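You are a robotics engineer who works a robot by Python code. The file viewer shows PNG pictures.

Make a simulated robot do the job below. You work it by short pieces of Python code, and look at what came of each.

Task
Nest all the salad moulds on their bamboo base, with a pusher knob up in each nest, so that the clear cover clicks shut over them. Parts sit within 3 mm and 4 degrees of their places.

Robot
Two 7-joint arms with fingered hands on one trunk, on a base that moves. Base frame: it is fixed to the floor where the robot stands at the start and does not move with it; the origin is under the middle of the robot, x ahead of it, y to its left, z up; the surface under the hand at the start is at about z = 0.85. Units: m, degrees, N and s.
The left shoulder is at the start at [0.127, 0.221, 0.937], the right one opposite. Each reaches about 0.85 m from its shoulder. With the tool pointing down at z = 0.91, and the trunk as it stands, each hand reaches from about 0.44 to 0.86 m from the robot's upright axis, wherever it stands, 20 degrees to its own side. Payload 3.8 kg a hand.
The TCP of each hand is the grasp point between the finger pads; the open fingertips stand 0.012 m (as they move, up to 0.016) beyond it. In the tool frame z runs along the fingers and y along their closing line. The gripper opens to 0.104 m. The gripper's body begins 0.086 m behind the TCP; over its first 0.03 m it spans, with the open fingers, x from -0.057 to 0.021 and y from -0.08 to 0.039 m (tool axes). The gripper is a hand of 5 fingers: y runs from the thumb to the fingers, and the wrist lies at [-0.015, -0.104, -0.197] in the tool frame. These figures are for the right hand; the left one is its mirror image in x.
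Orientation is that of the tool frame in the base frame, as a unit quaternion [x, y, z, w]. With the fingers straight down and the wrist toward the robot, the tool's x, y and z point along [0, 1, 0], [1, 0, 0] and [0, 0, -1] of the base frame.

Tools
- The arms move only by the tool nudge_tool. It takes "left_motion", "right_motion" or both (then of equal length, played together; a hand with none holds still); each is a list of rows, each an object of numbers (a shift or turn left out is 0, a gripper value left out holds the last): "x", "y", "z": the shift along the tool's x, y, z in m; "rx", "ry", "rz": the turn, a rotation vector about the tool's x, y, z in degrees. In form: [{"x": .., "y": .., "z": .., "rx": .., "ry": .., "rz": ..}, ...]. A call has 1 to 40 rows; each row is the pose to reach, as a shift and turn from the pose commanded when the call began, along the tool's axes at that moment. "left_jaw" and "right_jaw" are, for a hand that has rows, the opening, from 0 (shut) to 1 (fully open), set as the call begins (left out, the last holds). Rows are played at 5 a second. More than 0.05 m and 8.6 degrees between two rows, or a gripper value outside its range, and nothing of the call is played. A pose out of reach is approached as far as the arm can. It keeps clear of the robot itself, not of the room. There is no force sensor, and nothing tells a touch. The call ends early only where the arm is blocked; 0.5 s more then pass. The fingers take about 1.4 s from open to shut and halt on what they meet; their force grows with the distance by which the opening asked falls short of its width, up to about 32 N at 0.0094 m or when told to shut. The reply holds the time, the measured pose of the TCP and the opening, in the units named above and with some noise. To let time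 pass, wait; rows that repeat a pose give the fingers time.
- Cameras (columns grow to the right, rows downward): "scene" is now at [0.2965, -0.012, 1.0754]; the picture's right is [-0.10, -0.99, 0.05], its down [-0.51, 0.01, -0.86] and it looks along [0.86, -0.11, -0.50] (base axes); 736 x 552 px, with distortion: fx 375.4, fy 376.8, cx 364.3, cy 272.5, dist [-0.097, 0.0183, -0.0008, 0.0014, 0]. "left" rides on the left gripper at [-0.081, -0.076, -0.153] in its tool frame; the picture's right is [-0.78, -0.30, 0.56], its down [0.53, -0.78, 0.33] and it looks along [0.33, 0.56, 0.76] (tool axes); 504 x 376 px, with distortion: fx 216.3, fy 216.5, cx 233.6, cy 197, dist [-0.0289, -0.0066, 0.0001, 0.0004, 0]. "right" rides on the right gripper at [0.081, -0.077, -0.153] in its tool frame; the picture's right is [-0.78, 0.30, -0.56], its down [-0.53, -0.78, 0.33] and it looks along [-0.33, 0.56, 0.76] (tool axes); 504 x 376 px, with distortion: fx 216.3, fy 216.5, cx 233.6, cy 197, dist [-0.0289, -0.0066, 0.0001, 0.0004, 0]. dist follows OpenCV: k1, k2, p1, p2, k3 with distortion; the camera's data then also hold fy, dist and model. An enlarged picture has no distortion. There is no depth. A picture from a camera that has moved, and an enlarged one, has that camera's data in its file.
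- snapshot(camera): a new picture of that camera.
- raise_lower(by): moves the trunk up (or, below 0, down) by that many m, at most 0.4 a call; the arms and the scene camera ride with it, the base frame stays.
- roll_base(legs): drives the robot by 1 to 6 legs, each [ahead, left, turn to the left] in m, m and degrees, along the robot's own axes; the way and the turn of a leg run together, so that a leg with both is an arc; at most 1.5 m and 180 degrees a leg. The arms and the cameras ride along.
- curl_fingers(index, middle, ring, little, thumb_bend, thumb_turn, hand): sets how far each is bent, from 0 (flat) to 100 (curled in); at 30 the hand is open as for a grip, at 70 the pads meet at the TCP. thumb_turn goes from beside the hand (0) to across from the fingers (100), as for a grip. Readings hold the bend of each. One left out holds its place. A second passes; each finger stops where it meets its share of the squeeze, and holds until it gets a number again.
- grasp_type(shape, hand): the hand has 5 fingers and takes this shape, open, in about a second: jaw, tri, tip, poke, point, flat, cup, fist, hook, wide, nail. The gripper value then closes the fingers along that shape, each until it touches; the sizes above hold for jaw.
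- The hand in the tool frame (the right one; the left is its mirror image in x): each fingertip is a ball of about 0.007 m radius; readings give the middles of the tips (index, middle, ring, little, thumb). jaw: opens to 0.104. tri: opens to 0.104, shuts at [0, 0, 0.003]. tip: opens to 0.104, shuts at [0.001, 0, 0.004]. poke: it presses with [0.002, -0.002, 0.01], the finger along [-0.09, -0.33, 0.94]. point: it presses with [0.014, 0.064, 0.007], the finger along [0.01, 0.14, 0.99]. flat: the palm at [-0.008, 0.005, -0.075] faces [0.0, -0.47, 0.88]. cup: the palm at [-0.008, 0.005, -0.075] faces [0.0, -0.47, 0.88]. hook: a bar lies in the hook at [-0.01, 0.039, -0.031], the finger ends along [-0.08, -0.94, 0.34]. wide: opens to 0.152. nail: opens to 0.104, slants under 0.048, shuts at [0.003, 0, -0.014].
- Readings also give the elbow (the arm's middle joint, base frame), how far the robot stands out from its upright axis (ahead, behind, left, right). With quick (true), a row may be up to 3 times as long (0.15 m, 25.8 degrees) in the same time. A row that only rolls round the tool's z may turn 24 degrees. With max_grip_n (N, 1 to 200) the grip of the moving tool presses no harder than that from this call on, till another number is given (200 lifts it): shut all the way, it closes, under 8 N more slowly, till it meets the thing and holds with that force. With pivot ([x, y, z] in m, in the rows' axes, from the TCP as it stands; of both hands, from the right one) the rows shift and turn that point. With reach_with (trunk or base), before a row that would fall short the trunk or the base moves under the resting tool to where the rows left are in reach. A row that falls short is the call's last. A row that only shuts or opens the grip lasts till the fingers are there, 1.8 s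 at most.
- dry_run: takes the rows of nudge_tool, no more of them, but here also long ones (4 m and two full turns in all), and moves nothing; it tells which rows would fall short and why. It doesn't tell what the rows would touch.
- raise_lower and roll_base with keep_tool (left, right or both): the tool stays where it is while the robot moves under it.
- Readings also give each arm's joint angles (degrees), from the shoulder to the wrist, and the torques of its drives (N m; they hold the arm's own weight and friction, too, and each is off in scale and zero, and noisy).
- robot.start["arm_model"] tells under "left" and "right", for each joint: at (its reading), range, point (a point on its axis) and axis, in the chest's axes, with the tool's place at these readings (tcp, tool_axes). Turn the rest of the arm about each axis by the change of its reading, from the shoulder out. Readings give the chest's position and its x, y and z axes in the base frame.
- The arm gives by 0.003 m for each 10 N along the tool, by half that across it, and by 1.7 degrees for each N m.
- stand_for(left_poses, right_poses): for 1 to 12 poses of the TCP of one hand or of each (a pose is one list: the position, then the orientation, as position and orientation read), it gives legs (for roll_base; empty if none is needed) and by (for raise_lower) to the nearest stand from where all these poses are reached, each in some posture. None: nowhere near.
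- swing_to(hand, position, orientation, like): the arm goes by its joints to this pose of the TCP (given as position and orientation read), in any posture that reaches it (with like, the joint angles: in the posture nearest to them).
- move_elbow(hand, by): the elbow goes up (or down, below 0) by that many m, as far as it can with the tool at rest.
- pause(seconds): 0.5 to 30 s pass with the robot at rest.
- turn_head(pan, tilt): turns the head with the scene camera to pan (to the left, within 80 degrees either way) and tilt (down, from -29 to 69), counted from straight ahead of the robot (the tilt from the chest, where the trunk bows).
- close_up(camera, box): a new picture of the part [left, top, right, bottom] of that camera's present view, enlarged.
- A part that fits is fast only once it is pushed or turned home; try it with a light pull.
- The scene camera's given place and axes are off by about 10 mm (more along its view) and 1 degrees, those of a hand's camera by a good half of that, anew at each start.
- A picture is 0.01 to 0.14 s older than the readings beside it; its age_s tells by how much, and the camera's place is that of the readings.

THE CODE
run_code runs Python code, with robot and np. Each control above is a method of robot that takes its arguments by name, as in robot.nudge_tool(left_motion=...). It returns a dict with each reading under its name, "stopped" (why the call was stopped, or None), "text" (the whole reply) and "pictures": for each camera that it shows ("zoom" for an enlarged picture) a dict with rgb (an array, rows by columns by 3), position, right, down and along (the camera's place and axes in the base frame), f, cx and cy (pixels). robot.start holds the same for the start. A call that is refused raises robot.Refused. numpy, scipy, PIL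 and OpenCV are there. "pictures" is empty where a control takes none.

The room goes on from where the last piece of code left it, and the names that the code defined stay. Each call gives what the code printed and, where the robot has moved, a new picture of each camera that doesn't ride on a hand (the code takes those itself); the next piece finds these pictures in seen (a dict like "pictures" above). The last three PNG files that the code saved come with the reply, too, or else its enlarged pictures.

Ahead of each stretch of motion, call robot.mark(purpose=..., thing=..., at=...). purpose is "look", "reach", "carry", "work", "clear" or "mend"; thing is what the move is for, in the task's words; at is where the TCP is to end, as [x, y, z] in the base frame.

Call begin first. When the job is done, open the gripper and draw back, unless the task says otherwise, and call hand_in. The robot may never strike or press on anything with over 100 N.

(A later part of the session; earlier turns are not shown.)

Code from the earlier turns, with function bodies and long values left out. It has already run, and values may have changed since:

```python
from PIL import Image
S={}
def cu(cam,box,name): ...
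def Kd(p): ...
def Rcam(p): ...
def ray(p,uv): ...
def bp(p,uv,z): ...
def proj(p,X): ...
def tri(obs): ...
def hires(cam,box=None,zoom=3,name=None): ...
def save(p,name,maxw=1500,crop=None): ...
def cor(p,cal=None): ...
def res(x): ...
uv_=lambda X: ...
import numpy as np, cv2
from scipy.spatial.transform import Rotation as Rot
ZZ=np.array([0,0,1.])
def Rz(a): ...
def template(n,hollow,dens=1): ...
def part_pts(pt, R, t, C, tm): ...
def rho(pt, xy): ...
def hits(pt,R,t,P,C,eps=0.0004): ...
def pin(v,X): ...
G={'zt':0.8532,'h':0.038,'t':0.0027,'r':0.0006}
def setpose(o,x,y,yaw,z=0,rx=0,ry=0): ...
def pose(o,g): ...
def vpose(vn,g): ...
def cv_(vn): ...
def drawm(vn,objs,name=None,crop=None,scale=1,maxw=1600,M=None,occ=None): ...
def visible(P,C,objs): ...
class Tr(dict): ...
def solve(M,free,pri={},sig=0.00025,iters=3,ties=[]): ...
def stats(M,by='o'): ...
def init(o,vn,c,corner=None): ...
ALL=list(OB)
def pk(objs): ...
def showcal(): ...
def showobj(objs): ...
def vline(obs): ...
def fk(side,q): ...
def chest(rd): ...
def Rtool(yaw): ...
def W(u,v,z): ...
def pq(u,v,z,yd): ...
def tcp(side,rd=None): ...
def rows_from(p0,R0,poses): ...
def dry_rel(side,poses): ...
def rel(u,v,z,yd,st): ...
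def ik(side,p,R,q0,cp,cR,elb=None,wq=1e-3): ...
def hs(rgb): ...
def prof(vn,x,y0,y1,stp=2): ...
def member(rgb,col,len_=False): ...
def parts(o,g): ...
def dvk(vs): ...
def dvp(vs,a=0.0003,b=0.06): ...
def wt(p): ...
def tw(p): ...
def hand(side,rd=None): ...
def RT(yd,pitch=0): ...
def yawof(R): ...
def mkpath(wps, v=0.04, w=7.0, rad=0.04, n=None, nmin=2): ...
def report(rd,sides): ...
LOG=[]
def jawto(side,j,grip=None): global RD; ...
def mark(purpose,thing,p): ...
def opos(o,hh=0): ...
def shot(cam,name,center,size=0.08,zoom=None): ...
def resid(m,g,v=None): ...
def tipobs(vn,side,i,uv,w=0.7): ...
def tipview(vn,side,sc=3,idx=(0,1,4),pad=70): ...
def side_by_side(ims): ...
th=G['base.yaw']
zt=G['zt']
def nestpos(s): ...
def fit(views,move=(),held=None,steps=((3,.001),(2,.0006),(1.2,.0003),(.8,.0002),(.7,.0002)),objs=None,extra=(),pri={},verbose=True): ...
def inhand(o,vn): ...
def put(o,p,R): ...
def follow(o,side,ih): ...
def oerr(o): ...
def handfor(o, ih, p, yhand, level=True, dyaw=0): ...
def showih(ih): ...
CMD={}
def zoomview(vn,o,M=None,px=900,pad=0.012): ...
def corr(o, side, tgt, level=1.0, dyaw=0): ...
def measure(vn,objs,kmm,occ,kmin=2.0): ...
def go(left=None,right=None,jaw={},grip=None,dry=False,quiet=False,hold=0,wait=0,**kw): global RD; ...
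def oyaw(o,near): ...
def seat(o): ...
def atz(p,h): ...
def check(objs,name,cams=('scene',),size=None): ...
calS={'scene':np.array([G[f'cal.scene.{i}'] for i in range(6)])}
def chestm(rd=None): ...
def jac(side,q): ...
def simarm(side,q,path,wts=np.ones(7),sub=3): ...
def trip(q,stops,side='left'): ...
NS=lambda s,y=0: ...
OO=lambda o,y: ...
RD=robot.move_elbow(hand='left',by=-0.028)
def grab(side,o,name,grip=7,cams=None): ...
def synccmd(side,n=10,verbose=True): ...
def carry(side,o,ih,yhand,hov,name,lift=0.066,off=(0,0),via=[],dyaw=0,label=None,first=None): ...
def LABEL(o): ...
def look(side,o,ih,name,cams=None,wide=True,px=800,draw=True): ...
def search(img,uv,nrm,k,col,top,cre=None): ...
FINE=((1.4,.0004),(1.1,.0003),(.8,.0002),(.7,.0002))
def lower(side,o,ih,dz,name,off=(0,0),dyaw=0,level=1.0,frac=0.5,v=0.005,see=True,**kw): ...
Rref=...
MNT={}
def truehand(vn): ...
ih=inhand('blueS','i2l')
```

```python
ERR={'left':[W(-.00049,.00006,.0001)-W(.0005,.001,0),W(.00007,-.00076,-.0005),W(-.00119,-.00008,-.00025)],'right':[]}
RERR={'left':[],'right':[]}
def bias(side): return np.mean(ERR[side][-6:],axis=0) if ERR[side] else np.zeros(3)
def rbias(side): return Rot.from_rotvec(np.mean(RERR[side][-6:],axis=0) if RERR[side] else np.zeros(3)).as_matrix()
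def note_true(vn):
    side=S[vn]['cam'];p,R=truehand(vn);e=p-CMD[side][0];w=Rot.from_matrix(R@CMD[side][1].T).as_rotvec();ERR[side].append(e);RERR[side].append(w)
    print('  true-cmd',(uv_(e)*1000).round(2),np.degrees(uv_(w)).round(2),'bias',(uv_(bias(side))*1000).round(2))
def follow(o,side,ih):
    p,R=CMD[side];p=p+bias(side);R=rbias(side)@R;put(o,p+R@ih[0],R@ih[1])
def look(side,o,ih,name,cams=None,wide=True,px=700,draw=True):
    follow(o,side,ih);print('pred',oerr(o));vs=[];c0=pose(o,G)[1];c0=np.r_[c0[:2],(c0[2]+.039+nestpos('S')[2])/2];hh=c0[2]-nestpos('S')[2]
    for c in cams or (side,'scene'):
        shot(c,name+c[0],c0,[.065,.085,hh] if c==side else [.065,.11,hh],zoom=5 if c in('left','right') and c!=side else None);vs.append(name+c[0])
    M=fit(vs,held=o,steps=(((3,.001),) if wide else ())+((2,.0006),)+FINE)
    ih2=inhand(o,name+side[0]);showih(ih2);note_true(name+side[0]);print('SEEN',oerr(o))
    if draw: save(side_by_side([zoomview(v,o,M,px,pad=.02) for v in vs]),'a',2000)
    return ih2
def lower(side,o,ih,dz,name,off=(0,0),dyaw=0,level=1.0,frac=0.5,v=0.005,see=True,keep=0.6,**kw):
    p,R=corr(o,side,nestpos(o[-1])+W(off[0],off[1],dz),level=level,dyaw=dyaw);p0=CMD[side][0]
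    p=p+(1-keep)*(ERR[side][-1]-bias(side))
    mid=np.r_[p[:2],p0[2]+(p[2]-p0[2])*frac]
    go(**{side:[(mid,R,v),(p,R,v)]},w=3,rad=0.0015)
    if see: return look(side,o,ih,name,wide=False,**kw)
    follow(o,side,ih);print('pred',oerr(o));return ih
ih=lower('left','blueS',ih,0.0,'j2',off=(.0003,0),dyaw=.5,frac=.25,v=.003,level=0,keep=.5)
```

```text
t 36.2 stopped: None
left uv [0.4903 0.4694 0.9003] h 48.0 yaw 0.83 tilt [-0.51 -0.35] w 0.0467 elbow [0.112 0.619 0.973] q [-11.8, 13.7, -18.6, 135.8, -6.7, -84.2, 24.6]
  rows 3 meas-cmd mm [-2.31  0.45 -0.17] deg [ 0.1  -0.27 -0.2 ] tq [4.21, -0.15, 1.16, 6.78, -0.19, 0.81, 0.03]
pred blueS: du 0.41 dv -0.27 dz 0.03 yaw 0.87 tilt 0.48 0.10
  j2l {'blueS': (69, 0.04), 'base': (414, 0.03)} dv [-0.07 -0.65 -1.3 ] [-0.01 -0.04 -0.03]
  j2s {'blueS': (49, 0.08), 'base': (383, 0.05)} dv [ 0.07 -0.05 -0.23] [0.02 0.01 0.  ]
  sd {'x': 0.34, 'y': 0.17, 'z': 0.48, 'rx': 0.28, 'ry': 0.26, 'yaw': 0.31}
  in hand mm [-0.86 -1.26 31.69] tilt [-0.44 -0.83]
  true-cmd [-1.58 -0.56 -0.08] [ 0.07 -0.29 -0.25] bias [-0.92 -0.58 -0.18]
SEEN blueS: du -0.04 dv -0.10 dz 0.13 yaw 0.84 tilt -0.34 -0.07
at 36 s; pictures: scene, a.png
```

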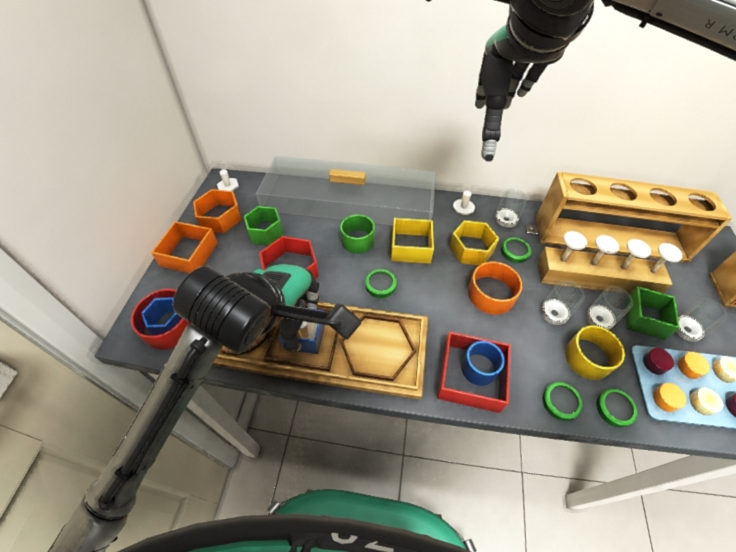

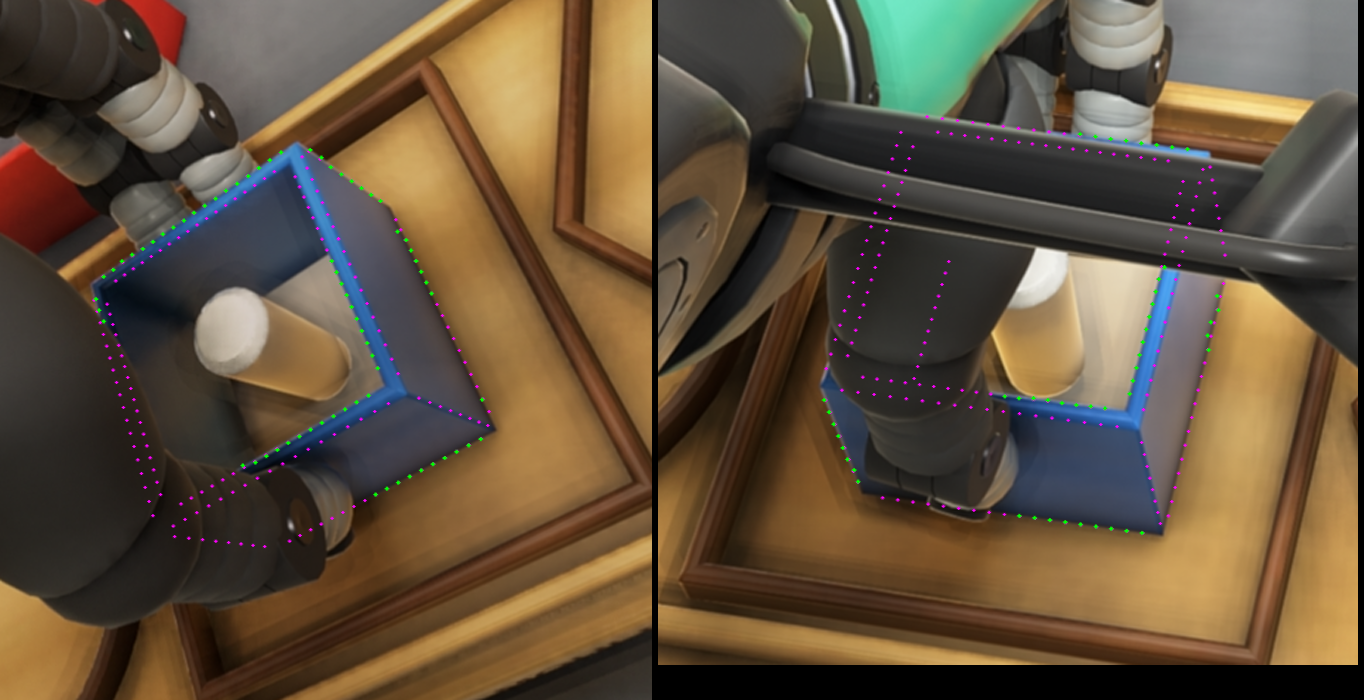

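```python
seat('blueS')
c3=cv_('S3');r2=cv_('R2');r0=cv_('R0');s0c=cor(S['s0'],calS)
def T3(nm,ob):
    X,e=tri(ob);print(nm,uv_(X)[:2],'h %.3f'%(X[2]-zt),e)
T3('disc2',[(c3,(2331,508)),(r2,(871,946)),(s0c,(533,217))])
T3('disc3',[(c3,(2497,526)),(r2,(923,971)),(s0c,(584,226))])
T3('disc4',[(c3,(2668,546)),(r2,(971,995)),(s0c,(637,235))])
T3('blockNR',[(c3,(2679,707)),(r2,(939,1030)),(s0c,(653,292))])
T3('blockNL',[(c3,(2033,633)),(r0,(951,989)),(s0c,(447,257))])
T3('tube1 top',[(c3,(2138,738)),(r0,(912,1078)),(s0c,(462,265))])
T3('tube2 top',[(c3,(2390,770)),(r2,(822,1090)),(s0c,(548,281))])
T3('tube3 top',[(c3,(2910,840)),(r0,(1165,1410))])
T3('rack top NL',[(c3,(2112,287)),(s0c,(478,170))])
T3('rack top NR',[(c3,(3021,376)),(s0c,(731,208))])
print('bottoms',[uv_(X)[:2] for X in bp(c3,[(2070,826),(2303,857),(2790,918),(1831,381)],zt+.008)])
print('r', np.linalg.norm(np.diff(bp(c3,[(2001,815),(2140,840)],zt+.008),axis=0)))
print('disc r', np.linalg.norm(np.diff(bp(c3,[(2602,535),(2735,560)],zt+.075),axis=0)))
print('tray',[uv_(X)[:2] for X in bp(c3,[(2470,1010),(3060,1080),(2600,1370)],zt+.008)],[uv_(X)[:2] for X in bp(c3,[(2625,1065),(2820,1098)],zt+.028)])
print('sample box',[uv_(X)[:2] for X in bp(c3,[(2885,655),(2980,820)],zt+.005)])
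print('T tube0 top');T3('tube0',[(c3,(1872,287)),(s0c,(424,190)),(r2,(752,706))])
showobj(['greenS','yellowR','pushR'])
```

```text
disc2 [0.6846 0.016 ] h 0.089 [array([-1.1,  1.6]), array([ 0.5, -0.3]), array([ 0. , -0.2])]
disc3 [ 0.6851 -0.036 ] h 0.088 [array([-0.9,  1.9]), array([-0.2, -0.5]), array([ 0.4, -0.5])]
disc4 [ 0.685  -0.0885] h 0.088 [array([-0.2,  1.4]), array([-0.4, -0.5]), array([ 0.3, -0.5])]
blockNR [ 0.6614 -0.1157] h 0.039 [array([ 1.3, -2.5]), array([-0.9,  0.3]), array([0.2, 0.3])]
blockNL [0.6636 0.092 ] h 0.036 [array([ 4.4, -4.5]), array([-8.6, -4.3]), array([ 3.5, -0.1])]
tube1 top [0.6021 0.0787] h 0.061 [array([ 2.3, -2.3]), array([-4.1, -2.2]), array([1.7, 0.1])]
tube2 top [0.5995 0.0058] h 0.061 [array([-5.7,  3.2]), array([5.6, 0.7]), array([-2. ,  0.8])]
tube3 top [ 0.6001 -0.146 ] h 0.059 [array([-3.4, -0.2]), array([1. , 1.4])]
rack top NL [0.7631 0.0794] h 0.109 [array([ 3.3, -1.6]), array([-0.8,  0.5])]
rack top NR [ 0.7586 -0.2067] h 0.112 [array([-2.5,  0.2]), array([ 0.6, -0.2])]
bottoms [array([0.6014, 0.0791]), array([0.6011, 0.0036]), array([ 0.6018, -0.1487]), array([0.8115, 0.1432])]
r 0.04529203331257155
disc r 0.04010588691847491
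tray [array([ 0.5504, -0.0353]), array([ 0.5541, -0.208 ]), array([ 0.4403, -0.0387])] [array([ 0.5266, -0.061 ]), array([ 0.5245, -0.1141])]
sample box [array([ 0.7273, -0.2306]), array([ 0.6552, -0.2315])]
T tube0 top
tube0 [0.8074 0.1452] h 0.061 [array([-3.9,  0.8]), array([ 0.2, -0. ]), array([1.4, 0.6])]
greenS [ 0.5368 -0.3012  0.8523] [ 0.6109 -0.0747] -11.6
yellowR [ 0.5002 -0.165   0.8523] [0.5254 0.0374] 22.33
pushR [ 0.8541 -0.1043  0.8523] [0.8296 0.228 ] 22.33
at 36 s; pictures: none, as the robot has not moved
```

```python
def dryseq(side,poses):
    r=robot.dry_run(**{side+'_motion':rows_from(*CMD[side],poses)});print(side,r['text'].split('\n')[0])
NS=lambda s,y=0,h=.032:('nest'+s,nestpos(s)+ZZ*h,RT(y))
qr=np.array(RD['right_joint angles']);ql=np.array(RD['left_joint angles'])
for yy in (0,90):
    plan=[('now',)+CMD['right'],OO('greenS',-11.6),NS('S',yy),OO('yellowS',94),NS('S',90),OO('redS',-5),NS('S',yy),OO('pushR',0),NS('R',60),OO('blueR',30),NS('R',60),OO('greenR',80),NS('R',60),OO('yellowR',60),NS('R',60),OO('orangeR',30),NS('R',60),OO('yellowH',60),NS('H',60)]
    print('\n'.join(trip(qr,plan,'right')))
    ps=[]
    for a in plan[1:12]: ps+=[(atz(a[1],.1),a[2]),a[1:],(atz(a[1],.1),a[2])]
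    dryseq('right',ps[:18])
plan=[('now',)+CMD['left'],OO('orangeS',84.4),NS('S',0),OO('redR',20),NS('R',0)]
print('\n'.join(trip(ql,plan)))
plan=[('now',)+CMD['left'],OO('orangeS',84.4),NS('S',90),OO('redR',40),NS('R',30)]
print('\n'.join(trip(ql,plan)))
```

```text
greenS: el [ 0.226 -0.168  1.225] maxv -0.034 minv -0.172 q [  73.   78.  -98.  102. -135.   39. -121.] q4max 111 q6 81
nestS: el [0.418 0.127 1.138] maxv 0.127 minv -0.173 q [  69.    2.  -99.  101. -151.   92.  -79.] q4max 128 q6 96
yellowS: el [0.428 0.111 1.164] maxv 0.127 minv 0.003 q [  73.    5.  -82.   31.  -68.   67. -261.] q4max 107 q6 95
nestS: el [0.425 0.053 1.175] maxv 0.106 minv 0.029 q [  77.   17. -100.   95.  -98.   41. -194.] q4max 97 q6 67
redS: el [ 0.318 -0.105  1.158] maxv 0.052 minv -0.108 q [  64.   53. -101.  135. -164.   82.  -83.] q4max 140 q6 87
nestS: el [0.411 0.125 1.124] maxv 0.125 minv -0.109 q [  66.    3.  -96.  101. -154.   94.  -81.] q4max 140 q6 99
pushR: el [0.427 0.098 1.163] maxv 0.125 minv 0.028 q [  73.    8.  -82.   35. -127.   45. -143.] q4max 104 q6 96
nestR: el [0.417 0.148 1.141] maxv 0.148 minv 0.035 q [  69.   -2.  -95.   86. -134.   53. -143.] q4max 92 q6 59
blueR: el [ 0.27  -0.143  1.183] maxv 0.147 minv -0.148 q [  63.   66.  -96.  132. -152.   49. -125.] q4max 137 q6 63
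nestR: el [0.417 0.148 1.141] maxv 0.148 minv -0.148 q [  69.   -2.  -95.   86. -134.   53. -143.] q4max 138 q6 63
greenR: el [0.421 0.165 1.158] maxv 0.165 minv 0.098 q [  71.   -5.  -76.   29.  -82.   56. -239.] q4max 88 q6 58
nestR: el [0.421 0.149 1.152] maxv 0.159 minv 0.098 q [  72.   -2.  -97.   86. -133.   51. -141.] q4max 89 q6 57
yellowR: el [ 0.214 -0.171  1.23 ] maxv 0.148 minv -0.175 q [  74.   81. -100.  107.  -69.   36. -234.] q4max 124 q6 56
nestR: el [0.422 0.149 1.154] maxv 0.149 minv -0.175 q [  72.   -2.  -98.   86. -132.   51. -140.] q4max 124 q6 55
orangeR: el [ 0.327 -0.11   1.19 ] maxv 0.148 minv -0.116 q [  73.   55.  -96.  104. -128.   39. -145.] q4max 113 q6 56
nestR: el [0.423 0.149 1.155] maxv 0.149 minv -0.115 q [  72.   -2.  -98.   86. -132.   51. -140.] q4max 113 q6 56
yellowH: el [ 0.392 -0.024  1.164] maxv 0.148 minv -0.040 q [  71.   33.  -85.   64.  -80.   46. -221.] q4max 96 q6 54
nestH: el [ 0.373 -0.053  1.166] maxv -0.026 minv -0.073 q [  71.   40.  -97.  118. -132.   46. -151.] q4max 120 q6 48
right right hand would fall short: row 4, 5, 6, 7, 8, 9, 10, 11, 12, 13, 16, 17, 18 (row 4: the arm would meet the other arm; short by 0.037 m and 1.0 degrees; the last pose is in reach with the trunk moved by -0.15 m; with reach_with the robot looks for a place from which the rows are in reach)
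greenS: el [ 0.226 -0.168  1.225] maxv -0.034 minv -0.172 q [  73.   78.  -98.  102. -135.   39. -121.] q4max 111 q6 81
nestS: el [0.425 0.053 1.174] maxv 0.053 minv -0.173 q [  76.   17.  -99.   95.  -98.   42. -194.] q4max 123 q6 48
yellowS: el [0.428 0.111 1.165] maxv 0.111 minv 0.029 q [  73.    5.  -82.   31.  -67.   66. -261.] q4max 97 q6 67
nestS: el [0.426 0.053 1.178] maxv 0.105 minv 0.029 q [  77.   17. -100.   95.  -98.   41. -194.] q4max 97 q6 67
redS: el [ 0.32  -0.105  1.16 ] maxv 0.052 minv -0.108 q [  65.   53. -101.  135. -164.   82.  -83.] q4max 140 q6 87
nestS: el [0.428 0.055 1.185] maxv 0.055 minv -0.109 q [  79.   16. -102.   95.  -97.   40. -193.] q4max 140 q6 90
pushR: el [0.433 0.098 1.18 ] maxv 0.098 minv -0.002 q [  78.    8.  -98.   35. -115.   41. -139.] q4max 99 q6 49
nestR: el [0.432 0.157 1.189] maxv 0.157 minv 0.036 q [  80.   -4. -105.   86. -128.   45. -134.] q4max 92 q6 50
blueR: el [ 0.292 -0.14   1.215] maxv 0.156 minv -0.145 q [  81.   64. -114.  132. -154.   46. -116.] q4max 137 q6 55
nestR: el [0.433 0.157 1.191] maxv 0.157 minv -0.145 q [  81.   -4. -106.   86. -128.   45. -134.] q4max 137 q6 55
greenR: el [0.424 0.163 1.166] maxv 0.163 minv 0.100 q [  73.   -5.  -86.   29.  -72.   53. -240.] q4max 88 q6 54
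nestR: el [0.435 0.162 1.206] maxv 0.162 minv 0.099 q [  84.   -5. -109.   86. -126.   43. -131.] q4max 89 q6 54
yellowR: el [ 0.224 -0.17   1.249] maxv 0.160 minv -0.174 q [  99.   79. -127.  107.  -63.   33. -237.] q4max 124 q6 46
nestR: el [0.436 0.164 1.211] maxv 0.164 minv -0.174 q [  85.   -5. -110.   86. -126.   42. -130.] q4max 124 q6 45
orangeR: el [ 0.349 -0.101  1.239] maxv 0.162 minv -0.108 q [  91.   51. -118.  104. -128.   31. -134.] q4max 113 q6 46
nestR: el [0.436 0.164 1.212] maxv 0.164 minv -0.107 q [  85.   -5. -110.   86. -125.   42. -130.] q4max 113 q6 45
yellowH: el [ 0.401 -0.024  1.192] maxv 0.163 minv -0.038 q [  79.   33.  -99.   64.  -68.   40. -223.] q4max 96 q6 43
nestH: el [ 0.397 -0.041  1.221] maxv -0.026 minv -0.064 q [  87.   36. -113.  118. -132.   38. -139.] q4max 120 q6 42
right right hand would fall short: row 4, 5, 6, 7, 8, 9, 10, 11, 12, 13, 16, 17, 18 (row 4: joint 7 at its end (1 is at the shoulder); short by 0.068 m and 12.0 degrees; another posture of the arm reaches the last pose; with reach_with the robot looks for a place from which the rows are in reach)
orangeS: el [0.285 0.585 0.995] maxv 0.615 minv 0.584 q [ 23.   5.   7.  90. -34. -99.  68.] q4max 139 q6 107
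nestS: el [0.111 0.617 0.975] maxv 0.617 minv 0.583 q [-13.  14. -19. 136.  -7. -83.  24.] q4max 140 q6 108
redR: el [0.062 0.637 0.993] maxv 0.649 minv 0.615 q [-23.  14.  20. 133.  12. -75.  15.] q4max 144 q6 92
nestR: el [0.08  0.646 0.99 ] maxv 0.656 minv 0.639 q [-20.  17.   3. 138.  11. -78.  12.] q4max 143 q6 87
orangeS: el [0.285 0.585 0.995] maxv 0.615 minv 0.584 q [ 23.   5.   7.  90. -34. -99.  68.] q4max 139 q6 107
nestS: el [0.189 0.475 0.977] maxv 0.587 minv 0.475 q [   4.  -14.  -24.  110.  -55. -123.   89.] q4max 114 q6 128
redR: el [0.076 0.625 0.985] maxv 0.632 minv 0.475 q [-20.  12.  14. 133.  -5. -82.  36.] q4max 140 q6 128
nestR: el [0.097 0.616 0.977] maxv 0.632 minv 0.616 q [-16.  12.  -8. 137. -16. -89.  41.] q4max 142 q6 98
at 36 s; pictures: scene
```

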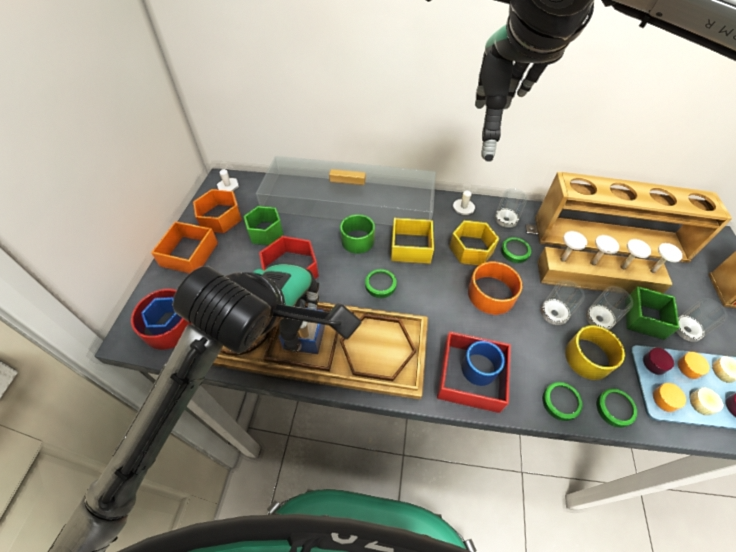

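```python
CMD['right']=(CMD['right'][0]+W(.0002,-.0005,.0002),CMD['right'][1])
pg=opos('greenS',0.032);mark('reach','green square salad mould',pg)
RD=robot.grasp_type(shape='tri',hand='right');print(RD['right_fingertips'])
p0,R0=CMD['left'];y=oyaw('greenS',0)
go(left=[(atz(p0,.082),R0,.012),(W(.60,.665,zt+.085),RT(-12))],right=[(atz(pg,.20)+W(-.012,.03,0),RT(y,8)),(atz(pg,.112)+W(-.012,0,0),RT(y,8),.02)],jaw={'left':.64,'right':.66},wait=2,rad=.02)
print(RD['right_fingertips'],RD['right_bend'],RD['stands out'])
M,vs=check(['blueS'],'c2')
shot('right','R4',opos('greenS',0.05),[.09,.10,.06]);shot('scene','S8',opos('greenS',0.11),[.08,.05,.10])
save(zoomview(vs[0],'blueS',M,600),'a');_=drawm('R4',ALL,'b');save(S['S8'],'c')
```

```text
[[0.0089, 0.0583, 0.0024], [-0.0095, 0.059, 0.0038], [-0.0246, -0.0068, -0.0525], [-0.0356, -0.0085, -0.0574], [0.0002, -0.0595, 0.0015]]
t 42.1 stopped: None
left uv [0.6005 0.6648 0.9382] h 85.9 yaw -12.22 tilt [ 0.18 -0.15] w 0.067 elbow [0.199 0.697 1.006] q [4.8, 28.1, 11.6, 112.7, 37.0, -80.9, -8.9]
right uv [ 0.6002 -0.075   0.966 ] h 113.7 yaw -11.37 tilt [ 7.83 -1.28] w 0.0687 elbow [ 0.175 -0.177  1.249] q [72.7, 89.4, -89.3, 115.7, -139.0, 42.2, -118.8]
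  rows 16 meas-cmd mm [ 0.5  -0.16  0.93] deg [-0.15 -0.18 -0.22] tq [8.0, 5.91, 3.76, 6.38, -0.01, 0.91, 0.08]
  rows 16 meas-cmd mm [ 1.24 -0.36  1.73] deg [ 0.29 -0.02  0.27] tq [8.53, 4.4, 8.78, 0.39, -0.53, -0.49, 0.09]
[[0.0082, 0.0411, 0.004], [-0.009, 0.0413, 0.0039], [-0.0253, -0.0074, -0.0551], [-0.0367, -0.0085, -0.0622], [-0.0001, -0.0413, 0.0032]] [43.0, 44.0, 95.0, 96.0, 44.0, 99.0] [0.539, 0.391, 0.427, 0.576]
  c2s {'blueS': (118, 0.05), 'base': (666, 0.02)} dv [-0.1   0.3  -0.15] [ 0.05  0.03 -0.01]
blueS: du 0.08 dv 0.31 dz 0.00 yaw 0.53 tilt 0.00 0.00
at 42 s; pictures: scene, a.png, b.png, c.png
```

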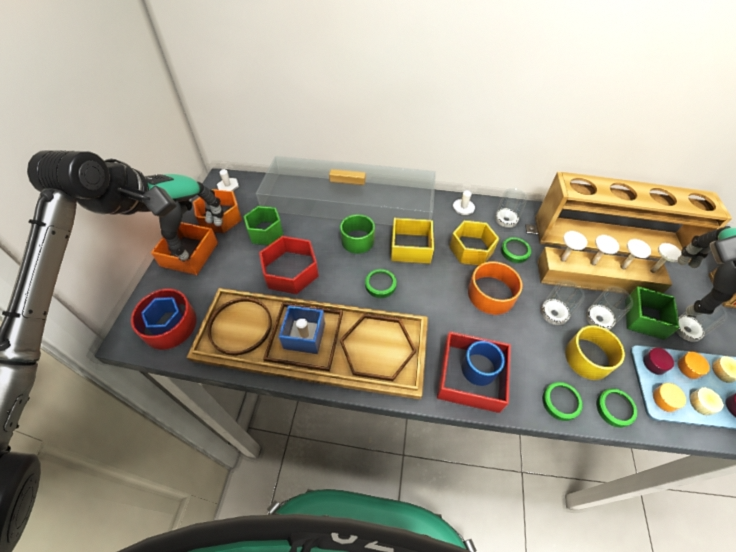

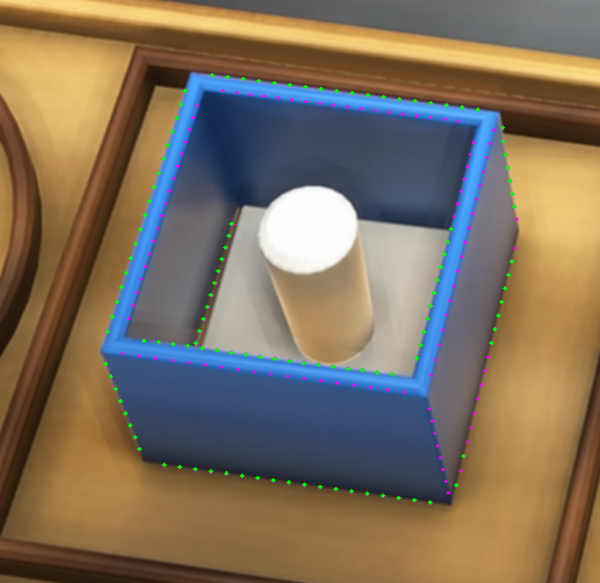

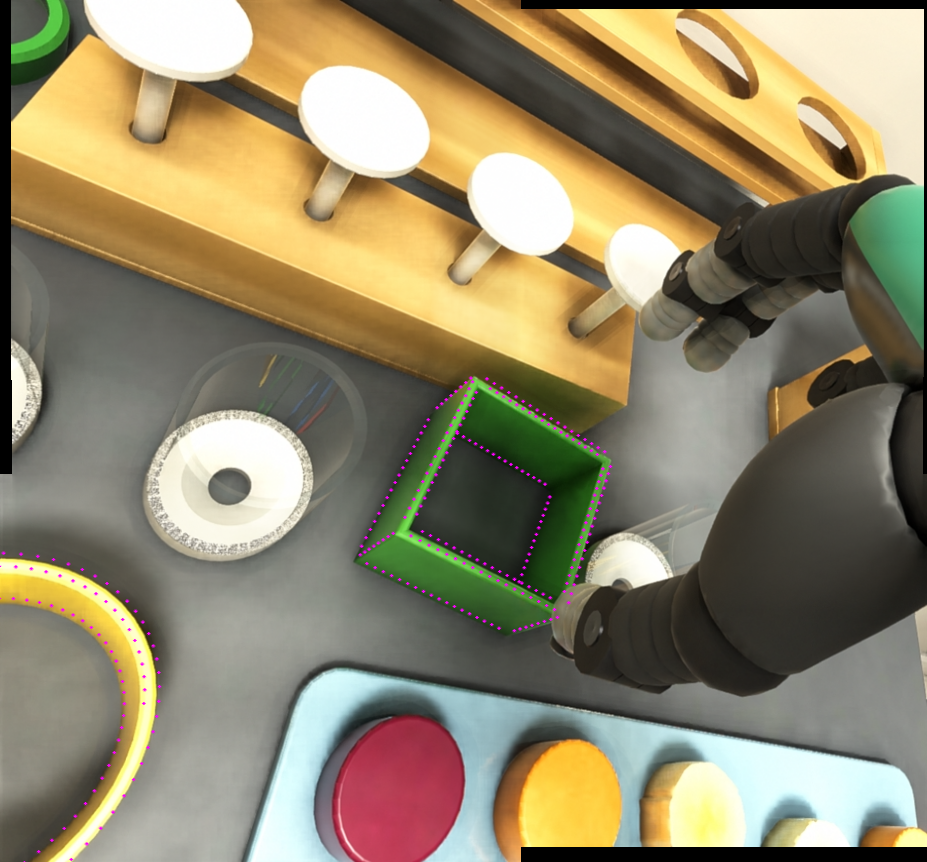

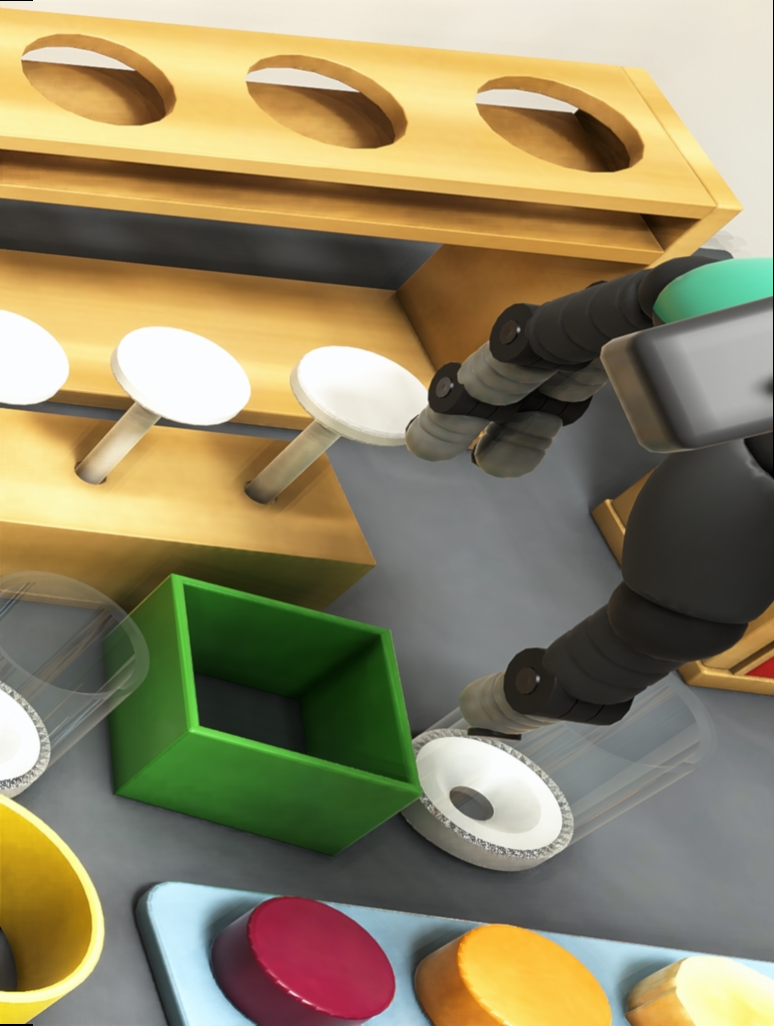

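```python
M=fit(['R4','S8'],move=['greenS'],steps=((3,.001),(2,.0006))+FINE);showobj(['greenS']);note_true('R4')
p,R=truehand('R4');a,b=cv_('R4'),cv_('S8')
for nm,u1,u2 in [('pip',(734,234),(512,332)),('dip',(679,270),(444,386)),('thumb',(595,630),(527,680)),('tip',(663,316),(436,433)),('mid',(708,347),(505,447))]:
    X,e=tri([(a,u1),(b,u2)]);print(nm,(R.T@(X-p)*1000).round(1),e)
T3('disc3',[(a,(521,201)),(b,(181,373))])
T3('blockNR',[(a,(628,402)),(b,(374,565))])
print('disc4 outline',[uv_(X)[:2] for X in bp(b,[(296,380),(310,405),(345,425),(385,436),(330,347),(380,354)],zt+.088)])
print('disc3 outline',[uv_(X)[:2] for X in bp(b,[(114,358),(130,388),(165,410),(205,417),(150,327),(248,380)],zt+.088)])
print('block edge',[uv_(X)[:2] for X in bp(a,[(400,305),(500,347),(620,398)],zt+.039)])
Image.fromarray(np.hstack([cv2.resize(np.clip(S['R4']['rgb'][160:410,620:927]*1.6,0,255).astype(np.uint8),None,fx=3,fy=3,interpolation=cv2.INTER_CUBIC),cv2.resize(np.clip(S['S8']['rgb'][240:490,390:740]*1.5,0,255).astype(np.uint8),None,fx=3,fy=3,interpolation=cv2.INTER_CUBIC)])).save('a.png')
```

```text
R4 {'greenS': (132, 0.03)} dv [ 0.41 -0.65  0.11] [0.07 0.06 0.06]
  S8 {'greenS': (110, 0.1)} dv [0.3  0.01 0.22] [-0.    0.   -0.01]
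greenS [ 0.5367 -0.301   0.8523] [ 0.6108 -0.0745] -11.47
  true-cmd [1.16 0.44 0.88] [ 0.14 -0.2   0.27] bias [1.16 0.44 0.88]
pip [ 14.2  48.  -34.5] [array([ 1.9, -1.6]), array([-1.8,  2.1])]
dip [ 14.5  46.7 -11.4] [array([-0.,  0.]), array([ 0., -0.])]
thumb [  8.9 -49.5 -21.9] [array([-0.8, -0.7]), array([1.1, 0.3])]
tip [ 8.  41.2  2. ] [array([ 0.2, -1.5]), array([0.4, 1.5])]
mid [-8.9 41.5  1.6] [array([-0.3, -2.5]), array([1.5, 2.4])]
disc3 [ 0.6829 -0.035 ] h 0.090 [array([ 0.2, -0.5]), array([-0.1,  0.6])]
blockNR [ 0.6643 -0.1189] h 0.034 [array([0.2, 0.6]), array([-0.6, -0.6])]
disc4 outline [array([ 0.6873, -0.0701]), array([ 0.6772, -0.0709]), array([ 0.6705, -0.0785]), array([ 0.6678, -0.0887]), array([ 0.7034, -0.0851]), array([ 0.7027, -0.0993])]
disc3 outline [array([ 0.6881, -0.018 ]), array([ 0.6759, -0.0193]), array([ 0.6683, -0.0272]), array([ 0.6672, -0.0382]), array([ 0.7036, -0.0327]), array([ 0.685 , -0.0557])]
block edge [array([ 0.6616, -0.0196]), array([ 0.6616, -0.0579]), array([ 0.6614, -0.1116])]
at 42 s; pictures: a.png
```

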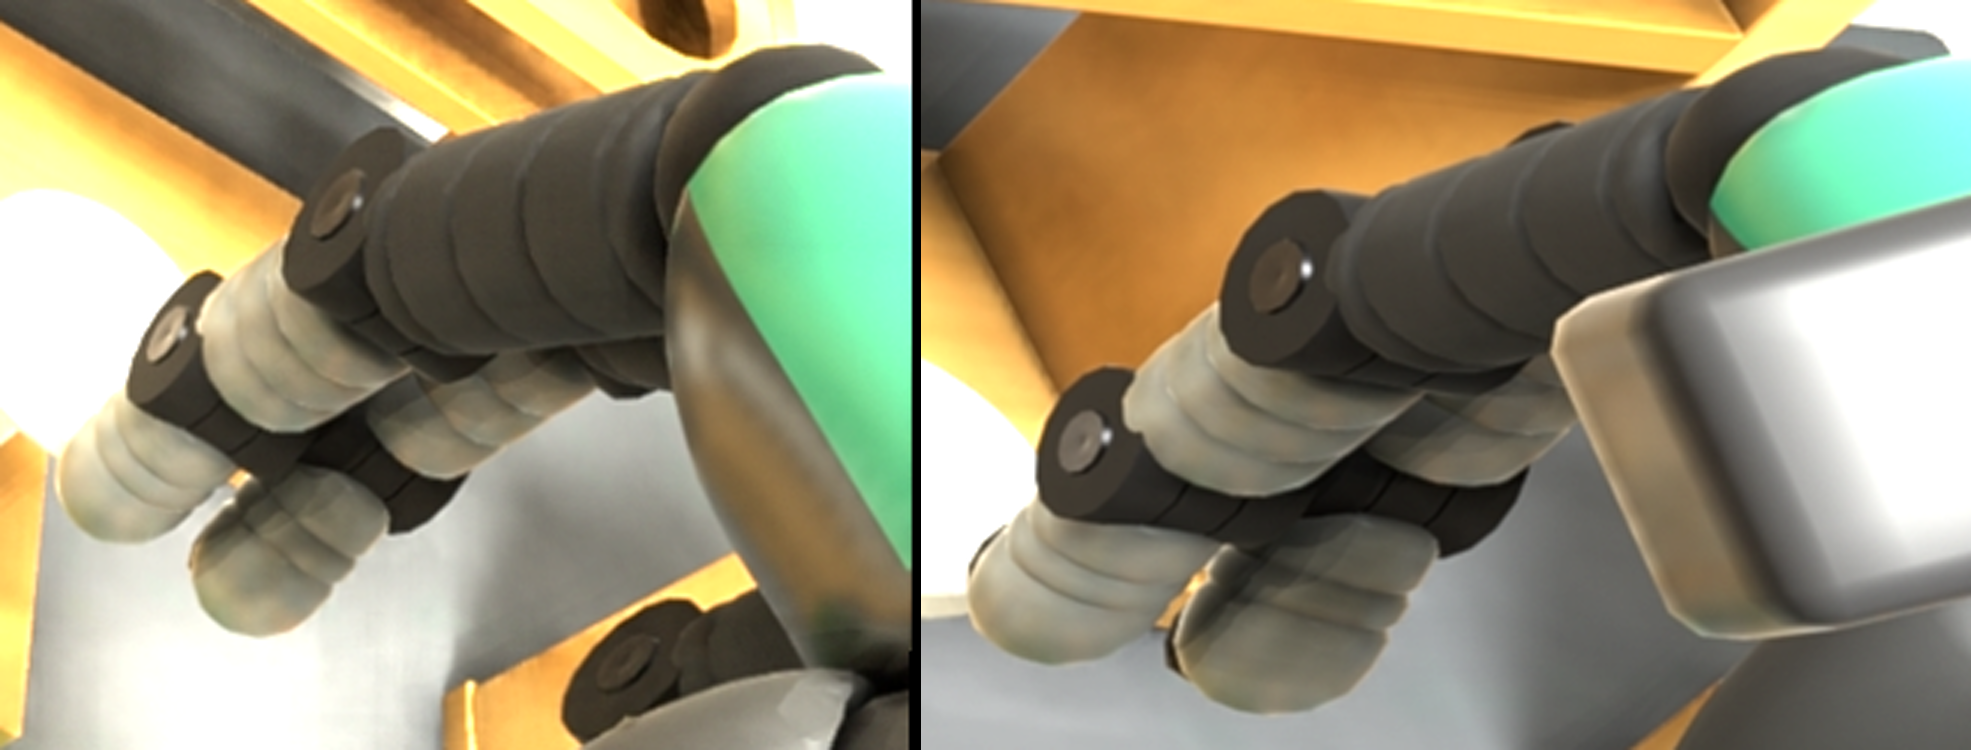

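```python
_go=go
def go(left=None,right=None,**kw):
    if left is not None and not kw.get('dry'):
        path=mkpath([CMD['left']]+left,**{k:v for k,v in kw.items() if k in('v','w','rad')})
        E=np.array([a[1] for a in simarm('left',RD['left_joint angles'],path,sub=2)]);near=(E[:,0]<.39)&(E[:,2]<1.10)
        e0=uv_(np.array(RD['left_elbow']))[1]
        if near.any() and E[near,1].max()>max(.685,e0+.004): raise RuntimeError(f'left elbow would go to {E[near,1].max():.3f}')
    return _go(left,right,**kw)
y=oyaw('greenS',0);d=Rz(th+np.radians(y));pg=opos('greenS',0.032)+d@[-.0015,-.003,0]-bias('right')*.7
go(right=[(atz(pg,.062)+d@[-.003,0,0],RT(y,9),.02),(atz(pg,.046),RT(y,8),.006),(pg,RT(y,5),.006)],rad=.004)
shot('right','R5',opos('greenS',0.05),[.08,.08,.05]);shot('scene','S9',opos('greenS',0.05),[.07,.05,.05])
_=save(side_by_side([drawm('R5',ALL),S['S9']['rgb']]),'a',2000)
```

```text
t 44.6 stopped: None
right uv [ 0.6069 -0.0769  0.8838] h 31.5 yaw -11.50 tilt [ 4.98 -0.99] w 0.0687 elbow [ 0.213 -0.169  1.223] q [66.3, 80.9, -92.9, 105.2, -146.2, 36.5, -112.5]
  rows 10 meas-cmd mm [-1.02  0.56  0.15] deg [ 0.   -0.08 -0.03] tq [9.64, 4.74, 8.72, 0.28, -0.4, -0.33, 0.0]
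at 45 s; pictures: scene, a.png
```

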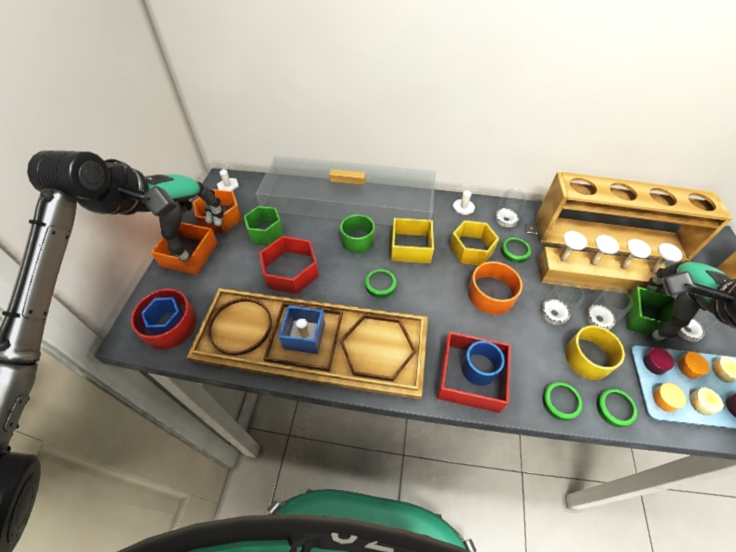

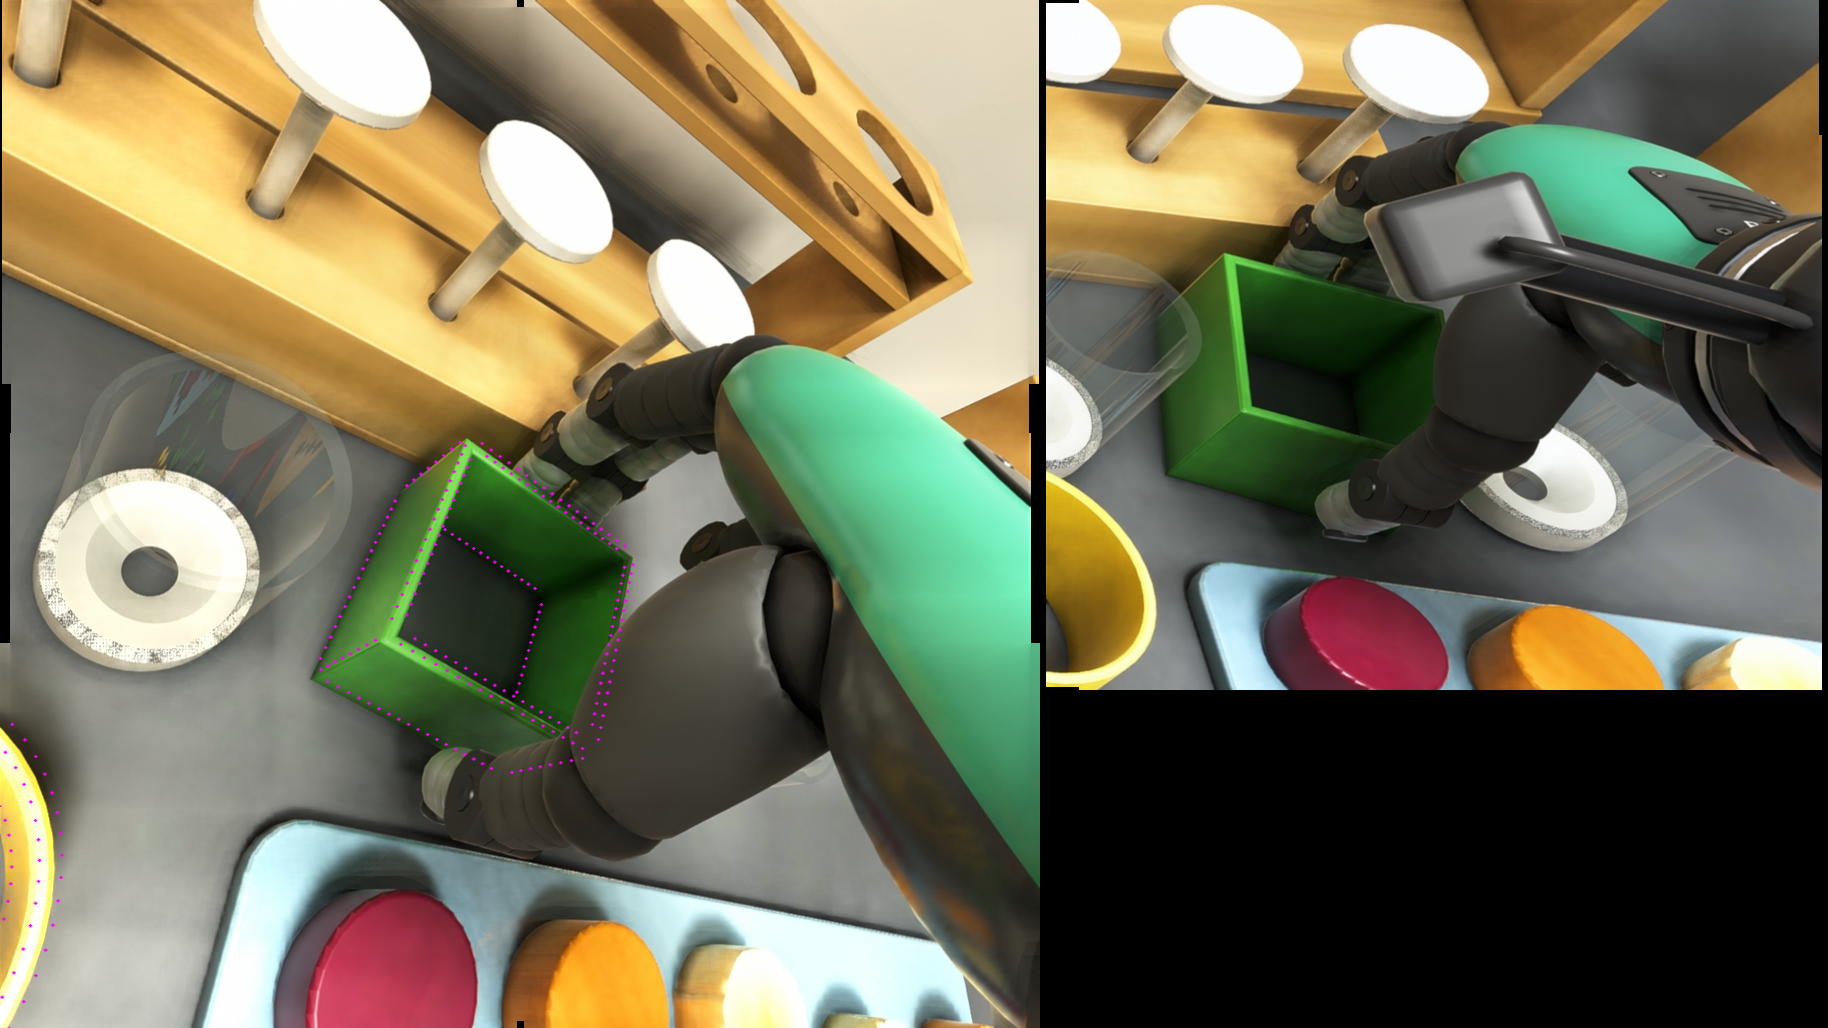

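```python
ih=grab('right','greenS','g3');note_true('g3r');ERR['right']=ERR['right'][-2:]
pf,Rf=handfor('greenS',ih,nestpos('S'),RT(0,5));dryseq('right',[(atz(CMD['right'][0],.12),CMD['right'][1]),(pf+ZZ*.06,Rf),(pf,Rf)])
```

```text
t 45.7 stopped: None
right uv [ 0.6071 -0.0767  0.884 ] h 31.7 yaw -11.50 tilt [ 4.98 -0.99] w 0.0577 elbow [ 0.213 -0.169  1.223] q [66.3, 80.9, -92.9, 105.2, -146.1, 36.5, -112.5]
  tips [[0.0088, 0.0363, 0.0046], [-0.0092, 0.036, 0.004], [-0.0001, -0.0359, 0.0033]] [47.0, 48.0, 96.0, 97.0, 47.0, 100.0]
  g3r {'greenS': (81, 0.05)} dv [ 0.56 -0.72  0.61] [0.07 0.03 0.  ]
  g3s {'greenS': (67, 0.1)} dv [ 0.05 -0.04  0.1 ] [0.02 0.02 0.01]
  sd {'x': 0.28, 'y': 0.3, 'z': 0.36, 'rx': 0.19, 'ry': 0.23, 'yaw': 0.22}
  in hand mm [ 3.24 -3.36 31.7 ] tilt [-0.26  5.  ]
greenS [ 0.5344 -0.299   0.8522] [ 0.6079 -0.0735] -12.46
greenS: du 118.35 dv -540.86 dz -16.41 yaw -12.46 tilt -0.13 -0.20
  true-cmd [-0.11  0.74  0.4 ] [-0.05 -0.08  0.07] bias [0.52 0.59 0.64]
right every row is in reach
at 46 s; pictures: scene, a.png
```

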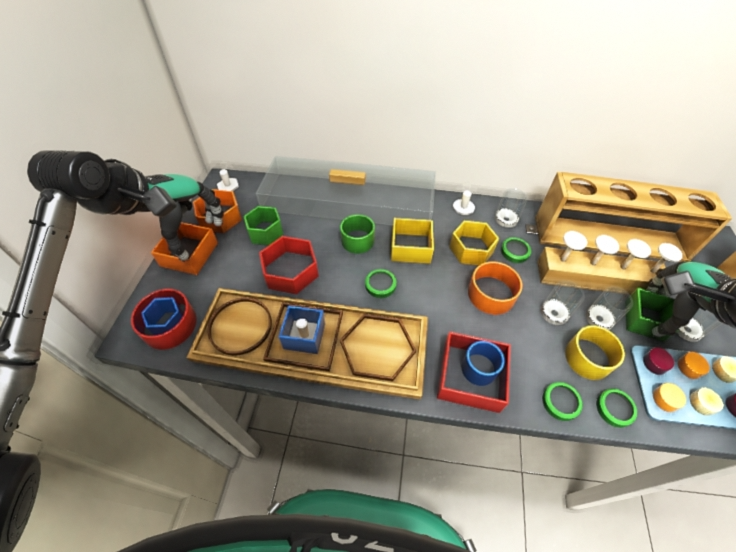

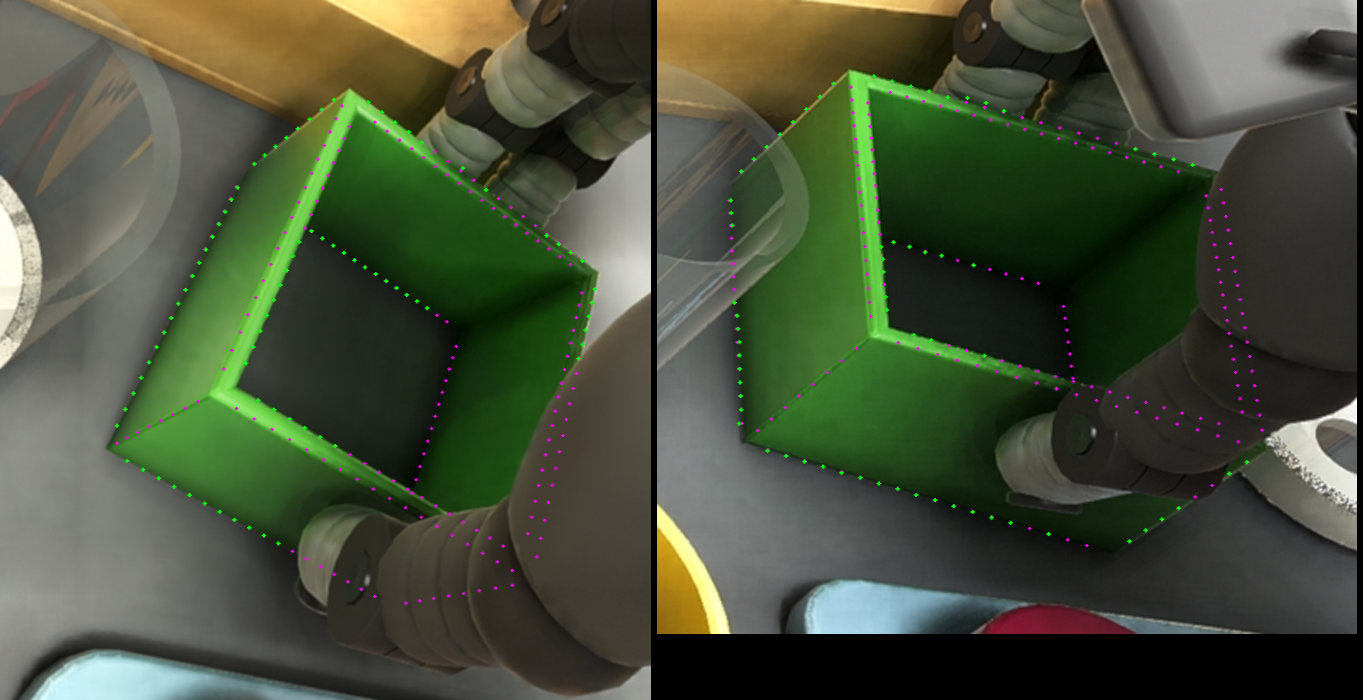

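```python
def carry(side,o,ih,yhand,hov,name,lift=0.066,off=(0,0),via=[],dyaw=0,label=None,first=None,shift=np.zeros(3),**kw):
    tgt=nestpos(o[-1])+W(off[0],off[1],0);pf,Rf=handfor(o,ih,tgt,yhand,level=True,dyaw=dyaw);pf=pf-bias(side);Rf=rbias(side).T@Rf;p0,R0=CMD[side]
    mark('carry',label or LABEL(o),pf);zb=pose(o,G)[1][2]-G['zt'];up=lift-zb
    top=max(min(lift,.075),G['bH']+hov+0.014)
    wps=(first or [])+[(p0+ZZ*up+shift,R0)]+via+[(pf+ZZ*(top-G['bH']),Rf),(pf+ZZ*hov,Rf,0.006)]
    go(**{side:wps},rad=[0.003]*len(first or [])+[0.018]+[0.04]*len(via)+[0.009])
    return look(side,o,ih,name,**kw)
ih=carry('right','greenS',ih,RT(0,5),0.047,'h3',lift=.09,shift=W(-.008,0,0))
```

```text
t 50.8 stopped: None
right uv [0.4901 0.464  0.9466] h 94.3 yaw 0.65 tilt [ 4.57 -0.14] w 0.0565 elbow [0.437 0.128 1.193] q [80.9, 1.5, -102.7, 106.5, -144.7, 93.8, -72.4]
  rows 22 meas-cmd mm [ 0.45  0.3  -0.23] deg [ 0.1   0.29 -0.25] tq [13.19, -1.5, 8.55, 0.53, -0.71, 0.19, -0.04]
pred greenS: du 0.00 dv 0.00 dz 47.00 yaw -0.00 tilt 0.00 0.00
  h3r {'greenS': (115, 0.09), 'base': (553, 0.05)} dv [-0.84  0.58 -0.45] [-0.   -0.01  0.01]
  h3s {'greenS': (27, 0.08), 'base': (384, 0.04)} dv [-0.15 -0.12  0.19] [ 0.    0.03 -0.03]
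  sd {'x': 0.17, 'y': 0.15, 'z': 0.26, 'rx': 0.18, 'ry': 0.21, 'yaw': 0.21}
  in hand mm [ 1.54 -3.51 31.56] tilt [2.5  4.35]
  true-cmd [ 1.36  0.46 -1.16] [ 0.11  0.23 -0.2 ] bias [0.8  0.54 0.04]
SEEN greenS: du 0.51 dv -1.79 dz 45.35 yaw -1.12 tilt -0.31 2.68
at 51 s; pictures: scene, a.png
```

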